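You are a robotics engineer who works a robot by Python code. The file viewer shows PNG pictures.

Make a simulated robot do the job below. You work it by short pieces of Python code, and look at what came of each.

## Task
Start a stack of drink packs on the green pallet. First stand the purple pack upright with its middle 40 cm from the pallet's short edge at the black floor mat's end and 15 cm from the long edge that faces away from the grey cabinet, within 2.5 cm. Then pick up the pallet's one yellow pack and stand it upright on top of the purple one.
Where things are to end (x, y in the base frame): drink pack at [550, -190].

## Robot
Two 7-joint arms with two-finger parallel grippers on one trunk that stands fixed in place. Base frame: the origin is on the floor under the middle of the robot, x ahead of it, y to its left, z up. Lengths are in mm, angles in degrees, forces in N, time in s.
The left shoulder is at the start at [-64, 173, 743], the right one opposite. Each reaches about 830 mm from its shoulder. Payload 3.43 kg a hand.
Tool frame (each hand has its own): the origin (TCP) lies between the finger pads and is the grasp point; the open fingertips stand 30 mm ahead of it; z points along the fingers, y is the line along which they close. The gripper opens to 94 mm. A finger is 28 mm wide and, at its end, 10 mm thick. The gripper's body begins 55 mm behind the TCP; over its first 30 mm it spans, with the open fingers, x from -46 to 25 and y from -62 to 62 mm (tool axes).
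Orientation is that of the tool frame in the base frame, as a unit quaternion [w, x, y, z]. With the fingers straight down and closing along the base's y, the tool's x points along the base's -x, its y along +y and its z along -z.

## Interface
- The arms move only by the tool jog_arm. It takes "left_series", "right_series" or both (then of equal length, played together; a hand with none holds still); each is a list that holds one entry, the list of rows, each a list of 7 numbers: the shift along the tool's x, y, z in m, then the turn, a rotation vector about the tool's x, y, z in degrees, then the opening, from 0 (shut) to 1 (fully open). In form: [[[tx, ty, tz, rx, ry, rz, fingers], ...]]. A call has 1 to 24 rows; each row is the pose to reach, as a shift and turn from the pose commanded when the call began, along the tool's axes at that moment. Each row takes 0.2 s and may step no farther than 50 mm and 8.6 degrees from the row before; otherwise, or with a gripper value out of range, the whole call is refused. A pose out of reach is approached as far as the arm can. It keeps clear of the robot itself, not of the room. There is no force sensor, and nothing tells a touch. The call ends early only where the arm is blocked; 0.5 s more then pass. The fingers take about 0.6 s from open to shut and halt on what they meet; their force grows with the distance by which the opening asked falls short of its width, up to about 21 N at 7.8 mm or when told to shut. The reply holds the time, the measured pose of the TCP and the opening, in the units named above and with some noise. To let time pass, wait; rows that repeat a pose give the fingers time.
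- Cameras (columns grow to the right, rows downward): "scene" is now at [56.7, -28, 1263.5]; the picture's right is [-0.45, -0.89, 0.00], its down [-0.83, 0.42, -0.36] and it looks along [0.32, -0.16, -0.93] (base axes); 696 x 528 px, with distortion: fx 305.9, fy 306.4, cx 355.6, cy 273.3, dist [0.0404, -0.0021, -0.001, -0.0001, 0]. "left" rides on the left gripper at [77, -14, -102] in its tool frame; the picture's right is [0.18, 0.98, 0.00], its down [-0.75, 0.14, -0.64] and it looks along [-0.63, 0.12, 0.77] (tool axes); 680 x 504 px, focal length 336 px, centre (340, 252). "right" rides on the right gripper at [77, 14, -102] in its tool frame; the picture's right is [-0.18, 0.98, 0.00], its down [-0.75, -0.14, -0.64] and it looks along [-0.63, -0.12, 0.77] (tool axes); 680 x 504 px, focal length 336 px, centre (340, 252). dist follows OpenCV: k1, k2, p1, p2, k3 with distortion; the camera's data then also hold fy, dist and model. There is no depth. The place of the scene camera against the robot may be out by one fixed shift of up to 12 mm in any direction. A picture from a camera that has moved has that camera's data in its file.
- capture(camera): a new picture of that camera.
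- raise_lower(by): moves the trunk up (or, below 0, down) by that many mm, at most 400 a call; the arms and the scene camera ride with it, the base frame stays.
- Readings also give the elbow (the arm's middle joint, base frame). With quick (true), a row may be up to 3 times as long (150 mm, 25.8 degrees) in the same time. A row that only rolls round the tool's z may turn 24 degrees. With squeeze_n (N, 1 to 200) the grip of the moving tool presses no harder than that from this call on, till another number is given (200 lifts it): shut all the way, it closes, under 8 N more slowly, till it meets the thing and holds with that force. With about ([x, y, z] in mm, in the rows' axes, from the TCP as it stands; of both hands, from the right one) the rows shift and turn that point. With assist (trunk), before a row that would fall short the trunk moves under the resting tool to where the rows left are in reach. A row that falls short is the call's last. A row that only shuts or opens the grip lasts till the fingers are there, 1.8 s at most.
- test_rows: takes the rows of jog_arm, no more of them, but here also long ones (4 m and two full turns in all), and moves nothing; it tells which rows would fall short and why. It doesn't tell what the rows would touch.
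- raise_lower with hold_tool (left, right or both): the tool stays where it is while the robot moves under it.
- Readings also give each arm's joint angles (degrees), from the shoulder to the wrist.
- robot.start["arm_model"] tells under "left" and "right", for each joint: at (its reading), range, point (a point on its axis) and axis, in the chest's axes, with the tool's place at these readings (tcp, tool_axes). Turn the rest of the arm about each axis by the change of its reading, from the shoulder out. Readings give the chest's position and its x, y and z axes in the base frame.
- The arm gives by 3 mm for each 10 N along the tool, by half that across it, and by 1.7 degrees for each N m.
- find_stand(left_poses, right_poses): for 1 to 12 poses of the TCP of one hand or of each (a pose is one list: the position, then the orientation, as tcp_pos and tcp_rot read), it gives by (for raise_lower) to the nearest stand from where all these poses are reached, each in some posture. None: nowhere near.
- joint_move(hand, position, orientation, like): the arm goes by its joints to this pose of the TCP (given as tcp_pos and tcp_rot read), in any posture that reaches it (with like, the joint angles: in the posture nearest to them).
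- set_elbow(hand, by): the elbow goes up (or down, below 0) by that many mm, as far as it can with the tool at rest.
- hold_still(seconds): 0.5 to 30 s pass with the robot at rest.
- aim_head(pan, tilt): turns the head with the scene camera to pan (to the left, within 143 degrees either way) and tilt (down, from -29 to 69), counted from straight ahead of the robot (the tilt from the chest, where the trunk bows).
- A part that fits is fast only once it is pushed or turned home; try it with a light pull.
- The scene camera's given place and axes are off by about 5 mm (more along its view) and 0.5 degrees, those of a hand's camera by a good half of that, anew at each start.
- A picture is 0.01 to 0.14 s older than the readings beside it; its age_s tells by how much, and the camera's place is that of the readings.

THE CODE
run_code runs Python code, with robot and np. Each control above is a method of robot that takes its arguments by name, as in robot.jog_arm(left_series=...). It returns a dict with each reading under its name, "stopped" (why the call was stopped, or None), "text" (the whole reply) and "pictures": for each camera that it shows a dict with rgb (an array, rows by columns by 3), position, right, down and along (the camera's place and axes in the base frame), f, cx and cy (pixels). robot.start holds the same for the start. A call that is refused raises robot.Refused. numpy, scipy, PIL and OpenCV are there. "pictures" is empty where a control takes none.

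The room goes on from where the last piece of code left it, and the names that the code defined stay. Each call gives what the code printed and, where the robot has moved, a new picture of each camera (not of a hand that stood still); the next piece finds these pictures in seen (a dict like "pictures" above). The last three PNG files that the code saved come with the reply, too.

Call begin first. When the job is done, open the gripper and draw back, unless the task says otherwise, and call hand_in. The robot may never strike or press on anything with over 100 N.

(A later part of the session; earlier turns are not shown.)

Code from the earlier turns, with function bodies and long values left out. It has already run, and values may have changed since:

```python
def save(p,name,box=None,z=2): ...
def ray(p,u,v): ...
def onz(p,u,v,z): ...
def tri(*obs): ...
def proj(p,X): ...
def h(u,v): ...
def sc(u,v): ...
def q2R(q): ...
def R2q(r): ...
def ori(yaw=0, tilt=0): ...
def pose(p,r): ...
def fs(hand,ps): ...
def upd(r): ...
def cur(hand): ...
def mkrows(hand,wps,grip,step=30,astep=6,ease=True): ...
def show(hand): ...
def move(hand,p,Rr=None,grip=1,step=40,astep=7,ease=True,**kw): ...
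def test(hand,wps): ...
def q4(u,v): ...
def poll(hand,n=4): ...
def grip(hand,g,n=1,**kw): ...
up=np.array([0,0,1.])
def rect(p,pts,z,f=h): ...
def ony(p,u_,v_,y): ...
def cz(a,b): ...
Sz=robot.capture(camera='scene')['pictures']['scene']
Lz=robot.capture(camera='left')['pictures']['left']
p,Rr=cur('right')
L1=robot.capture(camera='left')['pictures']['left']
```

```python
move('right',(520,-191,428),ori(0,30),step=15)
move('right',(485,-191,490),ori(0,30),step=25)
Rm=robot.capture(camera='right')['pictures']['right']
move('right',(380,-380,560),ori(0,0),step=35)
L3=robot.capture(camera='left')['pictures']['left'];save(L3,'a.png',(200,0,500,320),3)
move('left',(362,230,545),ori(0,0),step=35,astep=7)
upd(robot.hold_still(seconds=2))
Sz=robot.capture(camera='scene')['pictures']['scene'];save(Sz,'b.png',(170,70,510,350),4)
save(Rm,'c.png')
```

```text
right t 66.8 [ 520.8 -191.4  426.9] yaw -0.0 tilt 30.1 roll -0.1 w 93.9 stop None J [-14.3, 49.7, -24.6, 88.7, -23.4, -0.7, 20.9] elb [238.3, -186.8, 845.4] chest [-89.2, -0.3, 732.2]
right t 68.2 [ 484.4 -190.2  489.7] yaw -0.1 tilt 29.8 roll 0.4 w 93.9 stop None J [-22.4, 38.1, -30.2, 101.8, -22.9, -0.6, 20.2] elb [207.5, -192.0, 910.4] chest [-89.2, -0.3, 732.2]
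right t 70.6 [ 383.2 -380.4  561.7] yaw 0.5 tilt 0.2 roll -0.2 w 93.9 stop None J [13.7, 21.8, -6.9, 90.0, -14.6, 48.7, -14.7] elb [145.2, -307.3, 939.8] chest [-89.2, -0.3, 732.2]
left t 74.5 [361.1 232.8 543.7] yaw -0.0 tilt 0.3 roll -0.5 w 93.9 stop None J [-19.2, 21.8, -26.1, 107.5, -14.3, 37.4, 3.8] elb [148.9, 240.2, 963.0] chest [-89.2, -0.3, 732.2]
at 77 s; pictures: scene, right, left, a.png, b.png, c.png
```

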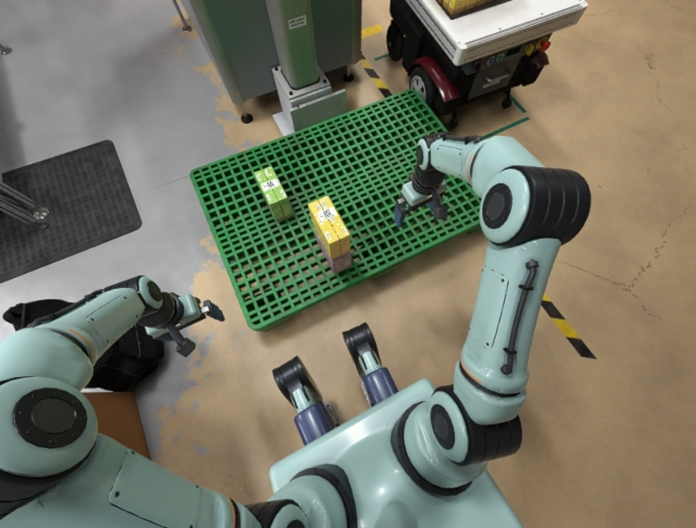

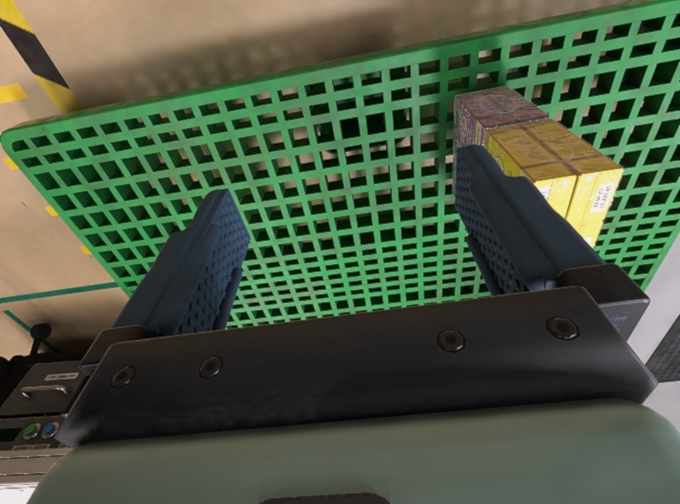

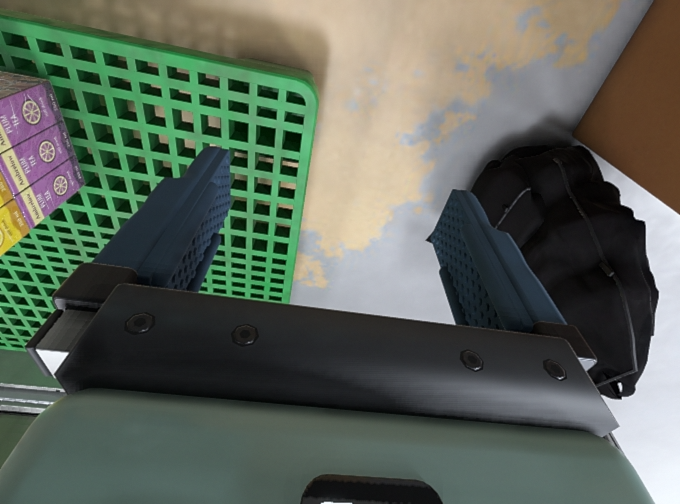

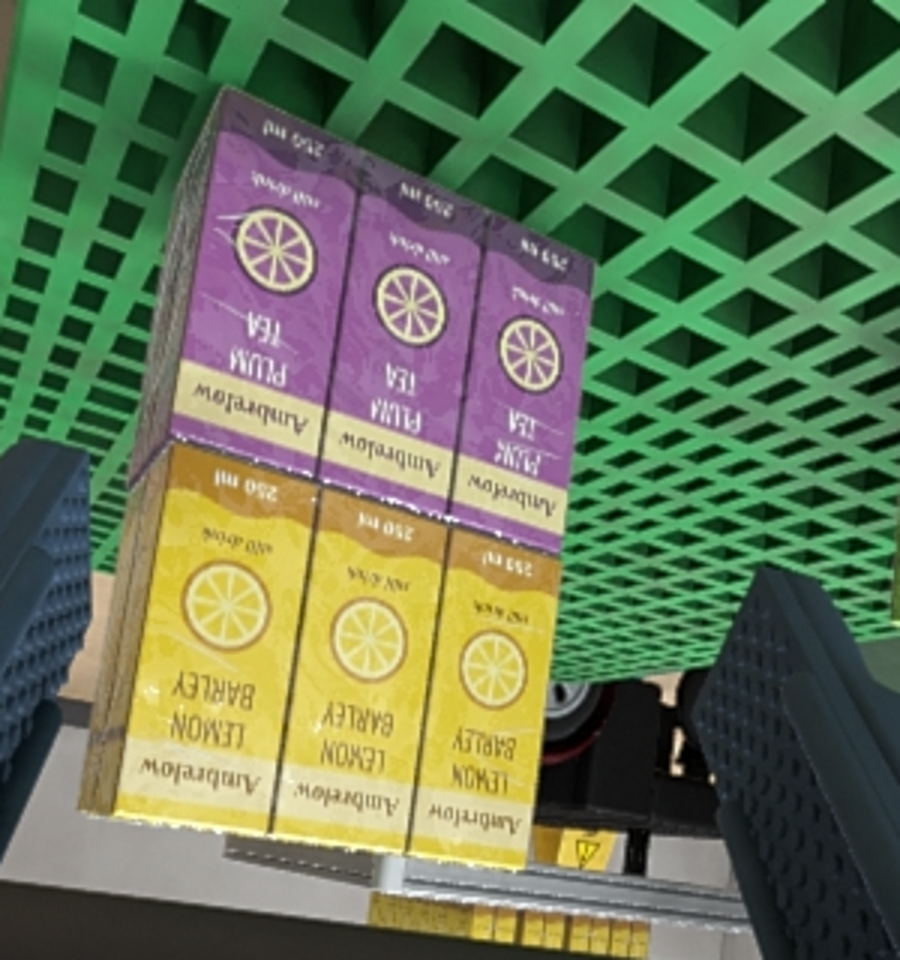

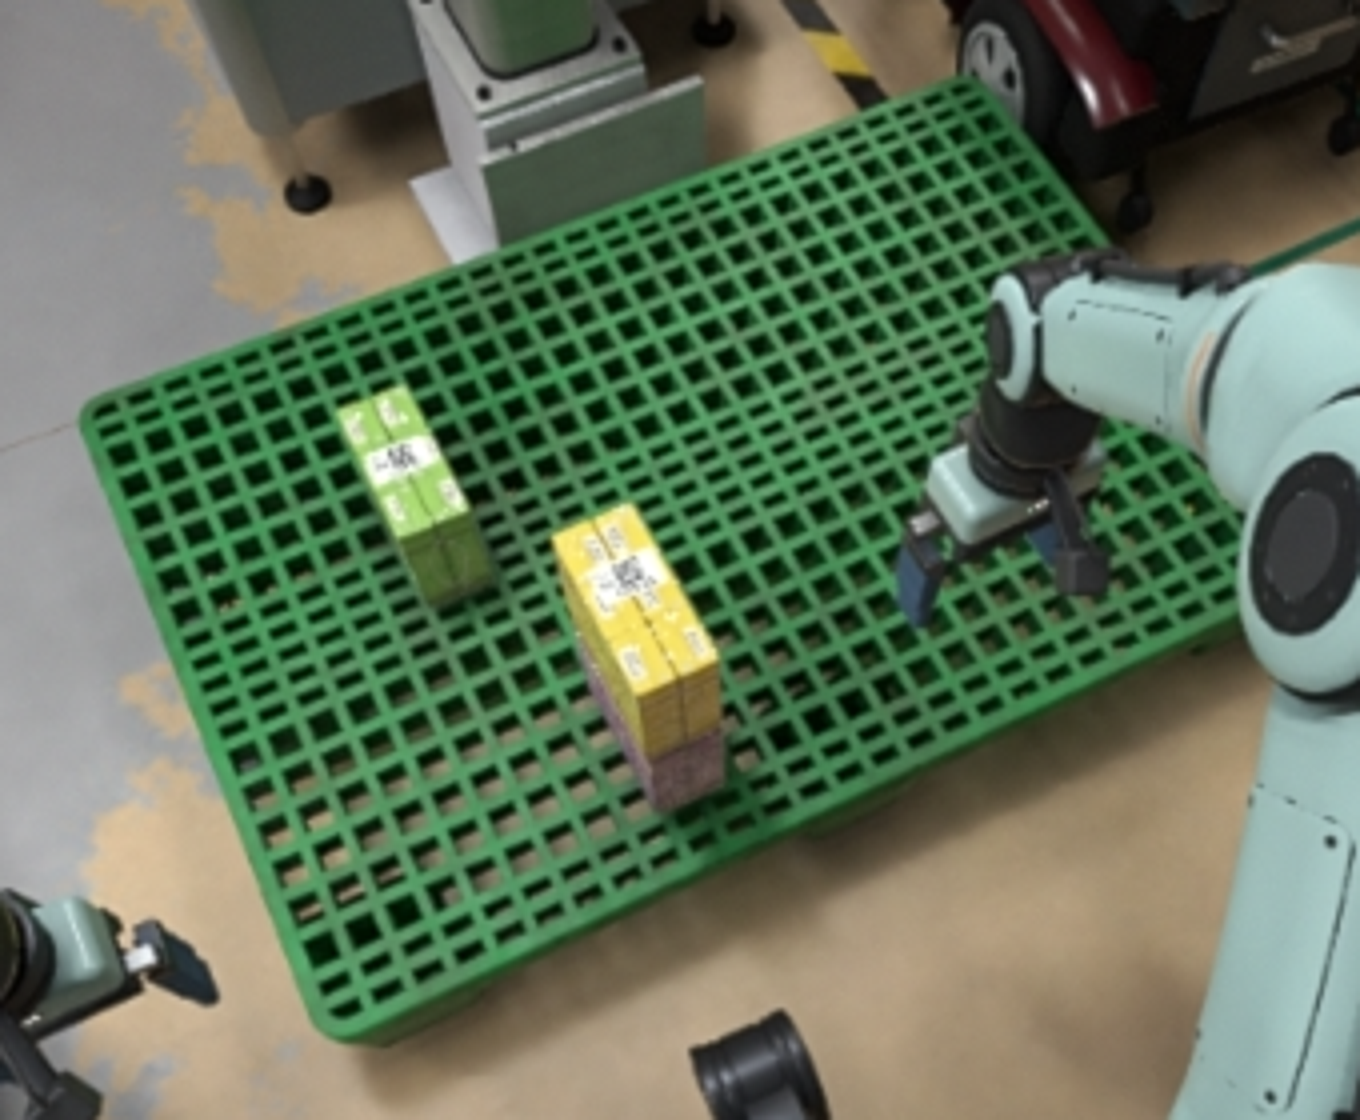

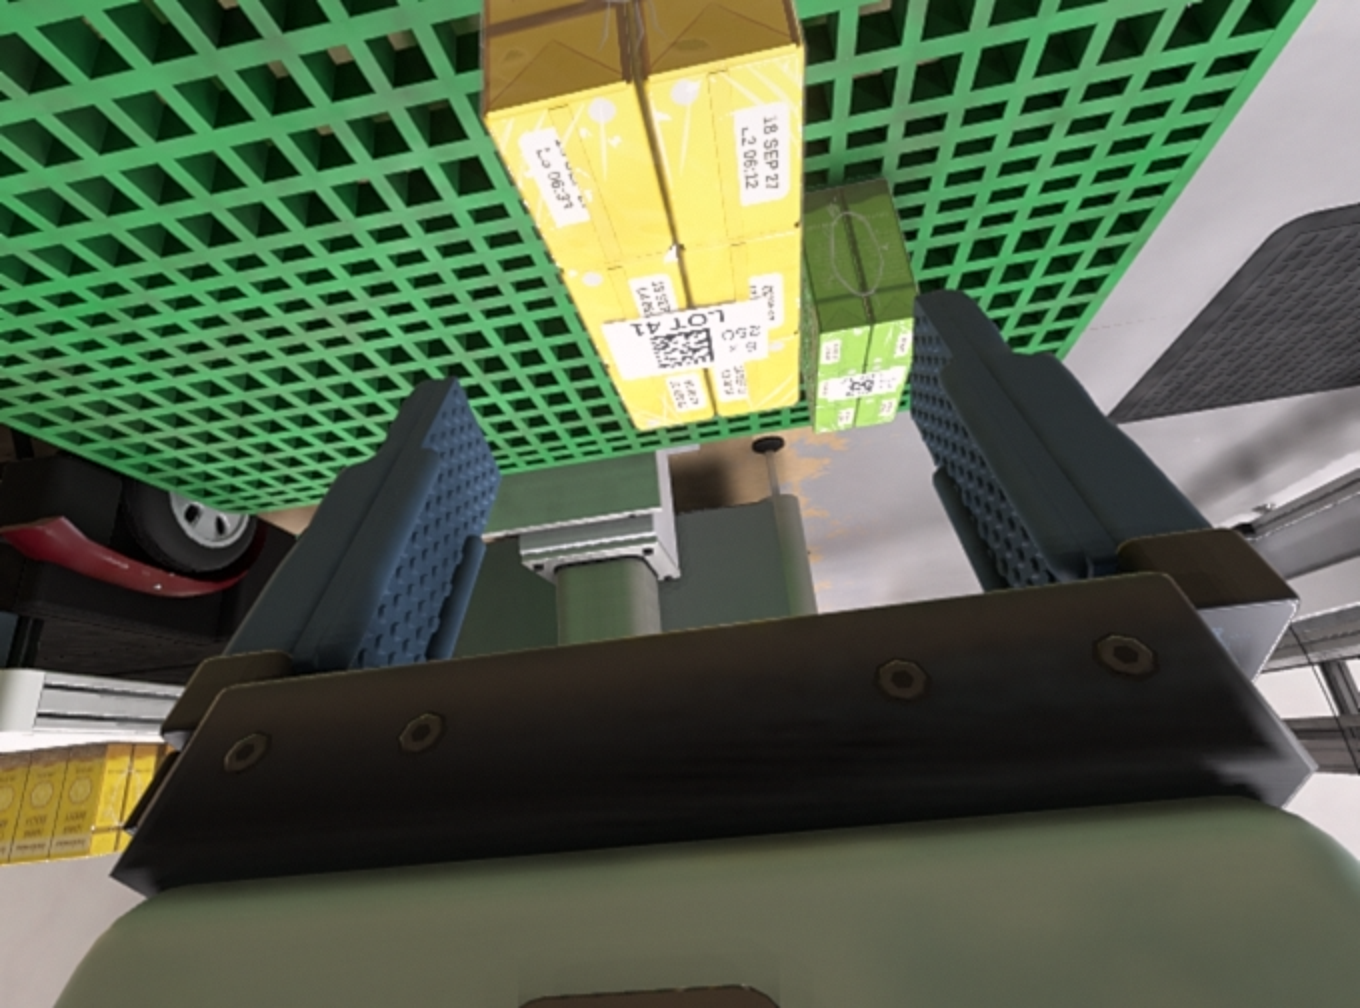

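```python
rect(Rm,[(482,118),(803,42),(798,403),(637,430)],401)
Lf=seen['left']
z=140
b=[onz(Lf,*c,z) for c in [(47,81),(83,187)]]
print('left cam: purple bottom +y corners',b,'left edge',[onz(Lf,*c,z) for c in [(315,120),(290,295)]],'near edge',[onz(Lf,*c,z) for c in [(60,28),(280,76)]])
print('scene: purple bottom near',[onz(Sz,*sc(*c),z) for c in [(658,815),(725,788)]],'left edge',[onz(Sz,*sc(*c),z) for c in [(160,625),(295,975)]],'near edge',[onz(Sz,*sc(*c),z) for c in [(450,992),(900,775)]])
```

```text
[[ 473.4 -224.9  401. ]
 [ 472.4 -152.6  401. ]
 [ 634.2 -153.1  401. ]
 [ 635.1 -225.4  401. ]] centre [ 553.8 -189.   401. ] yaw -0.2 len 161.7 wid 72.3
left cam: purple bottom +y corners [array([ 473.9, -161.3,  140. ]), array([ 642., -162.,  140.])] left edge [array([457.6, 210.8, 140. ]), array([844.4, 208.3, 140. ])] near edge [array([ 404.1, -122.2,  140. ]), array([407.9, 155.7, 140. ])]
scene: purple bottom near [array([ 480.1, -149.2,  140. ]), array([ 475.8, -219.7,  140. ])] left edge [array([897.7, 212.7, 140. ]), array([489.4, 214.9, 140. ])] near edge [array([410. ,  95.1, 140. ]), array([ 410. , -378.7,  140. ])]
at 77 s; pictures: none, as the robot has not moved
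```

Request:
hand_in()

```text
Handed in.
```

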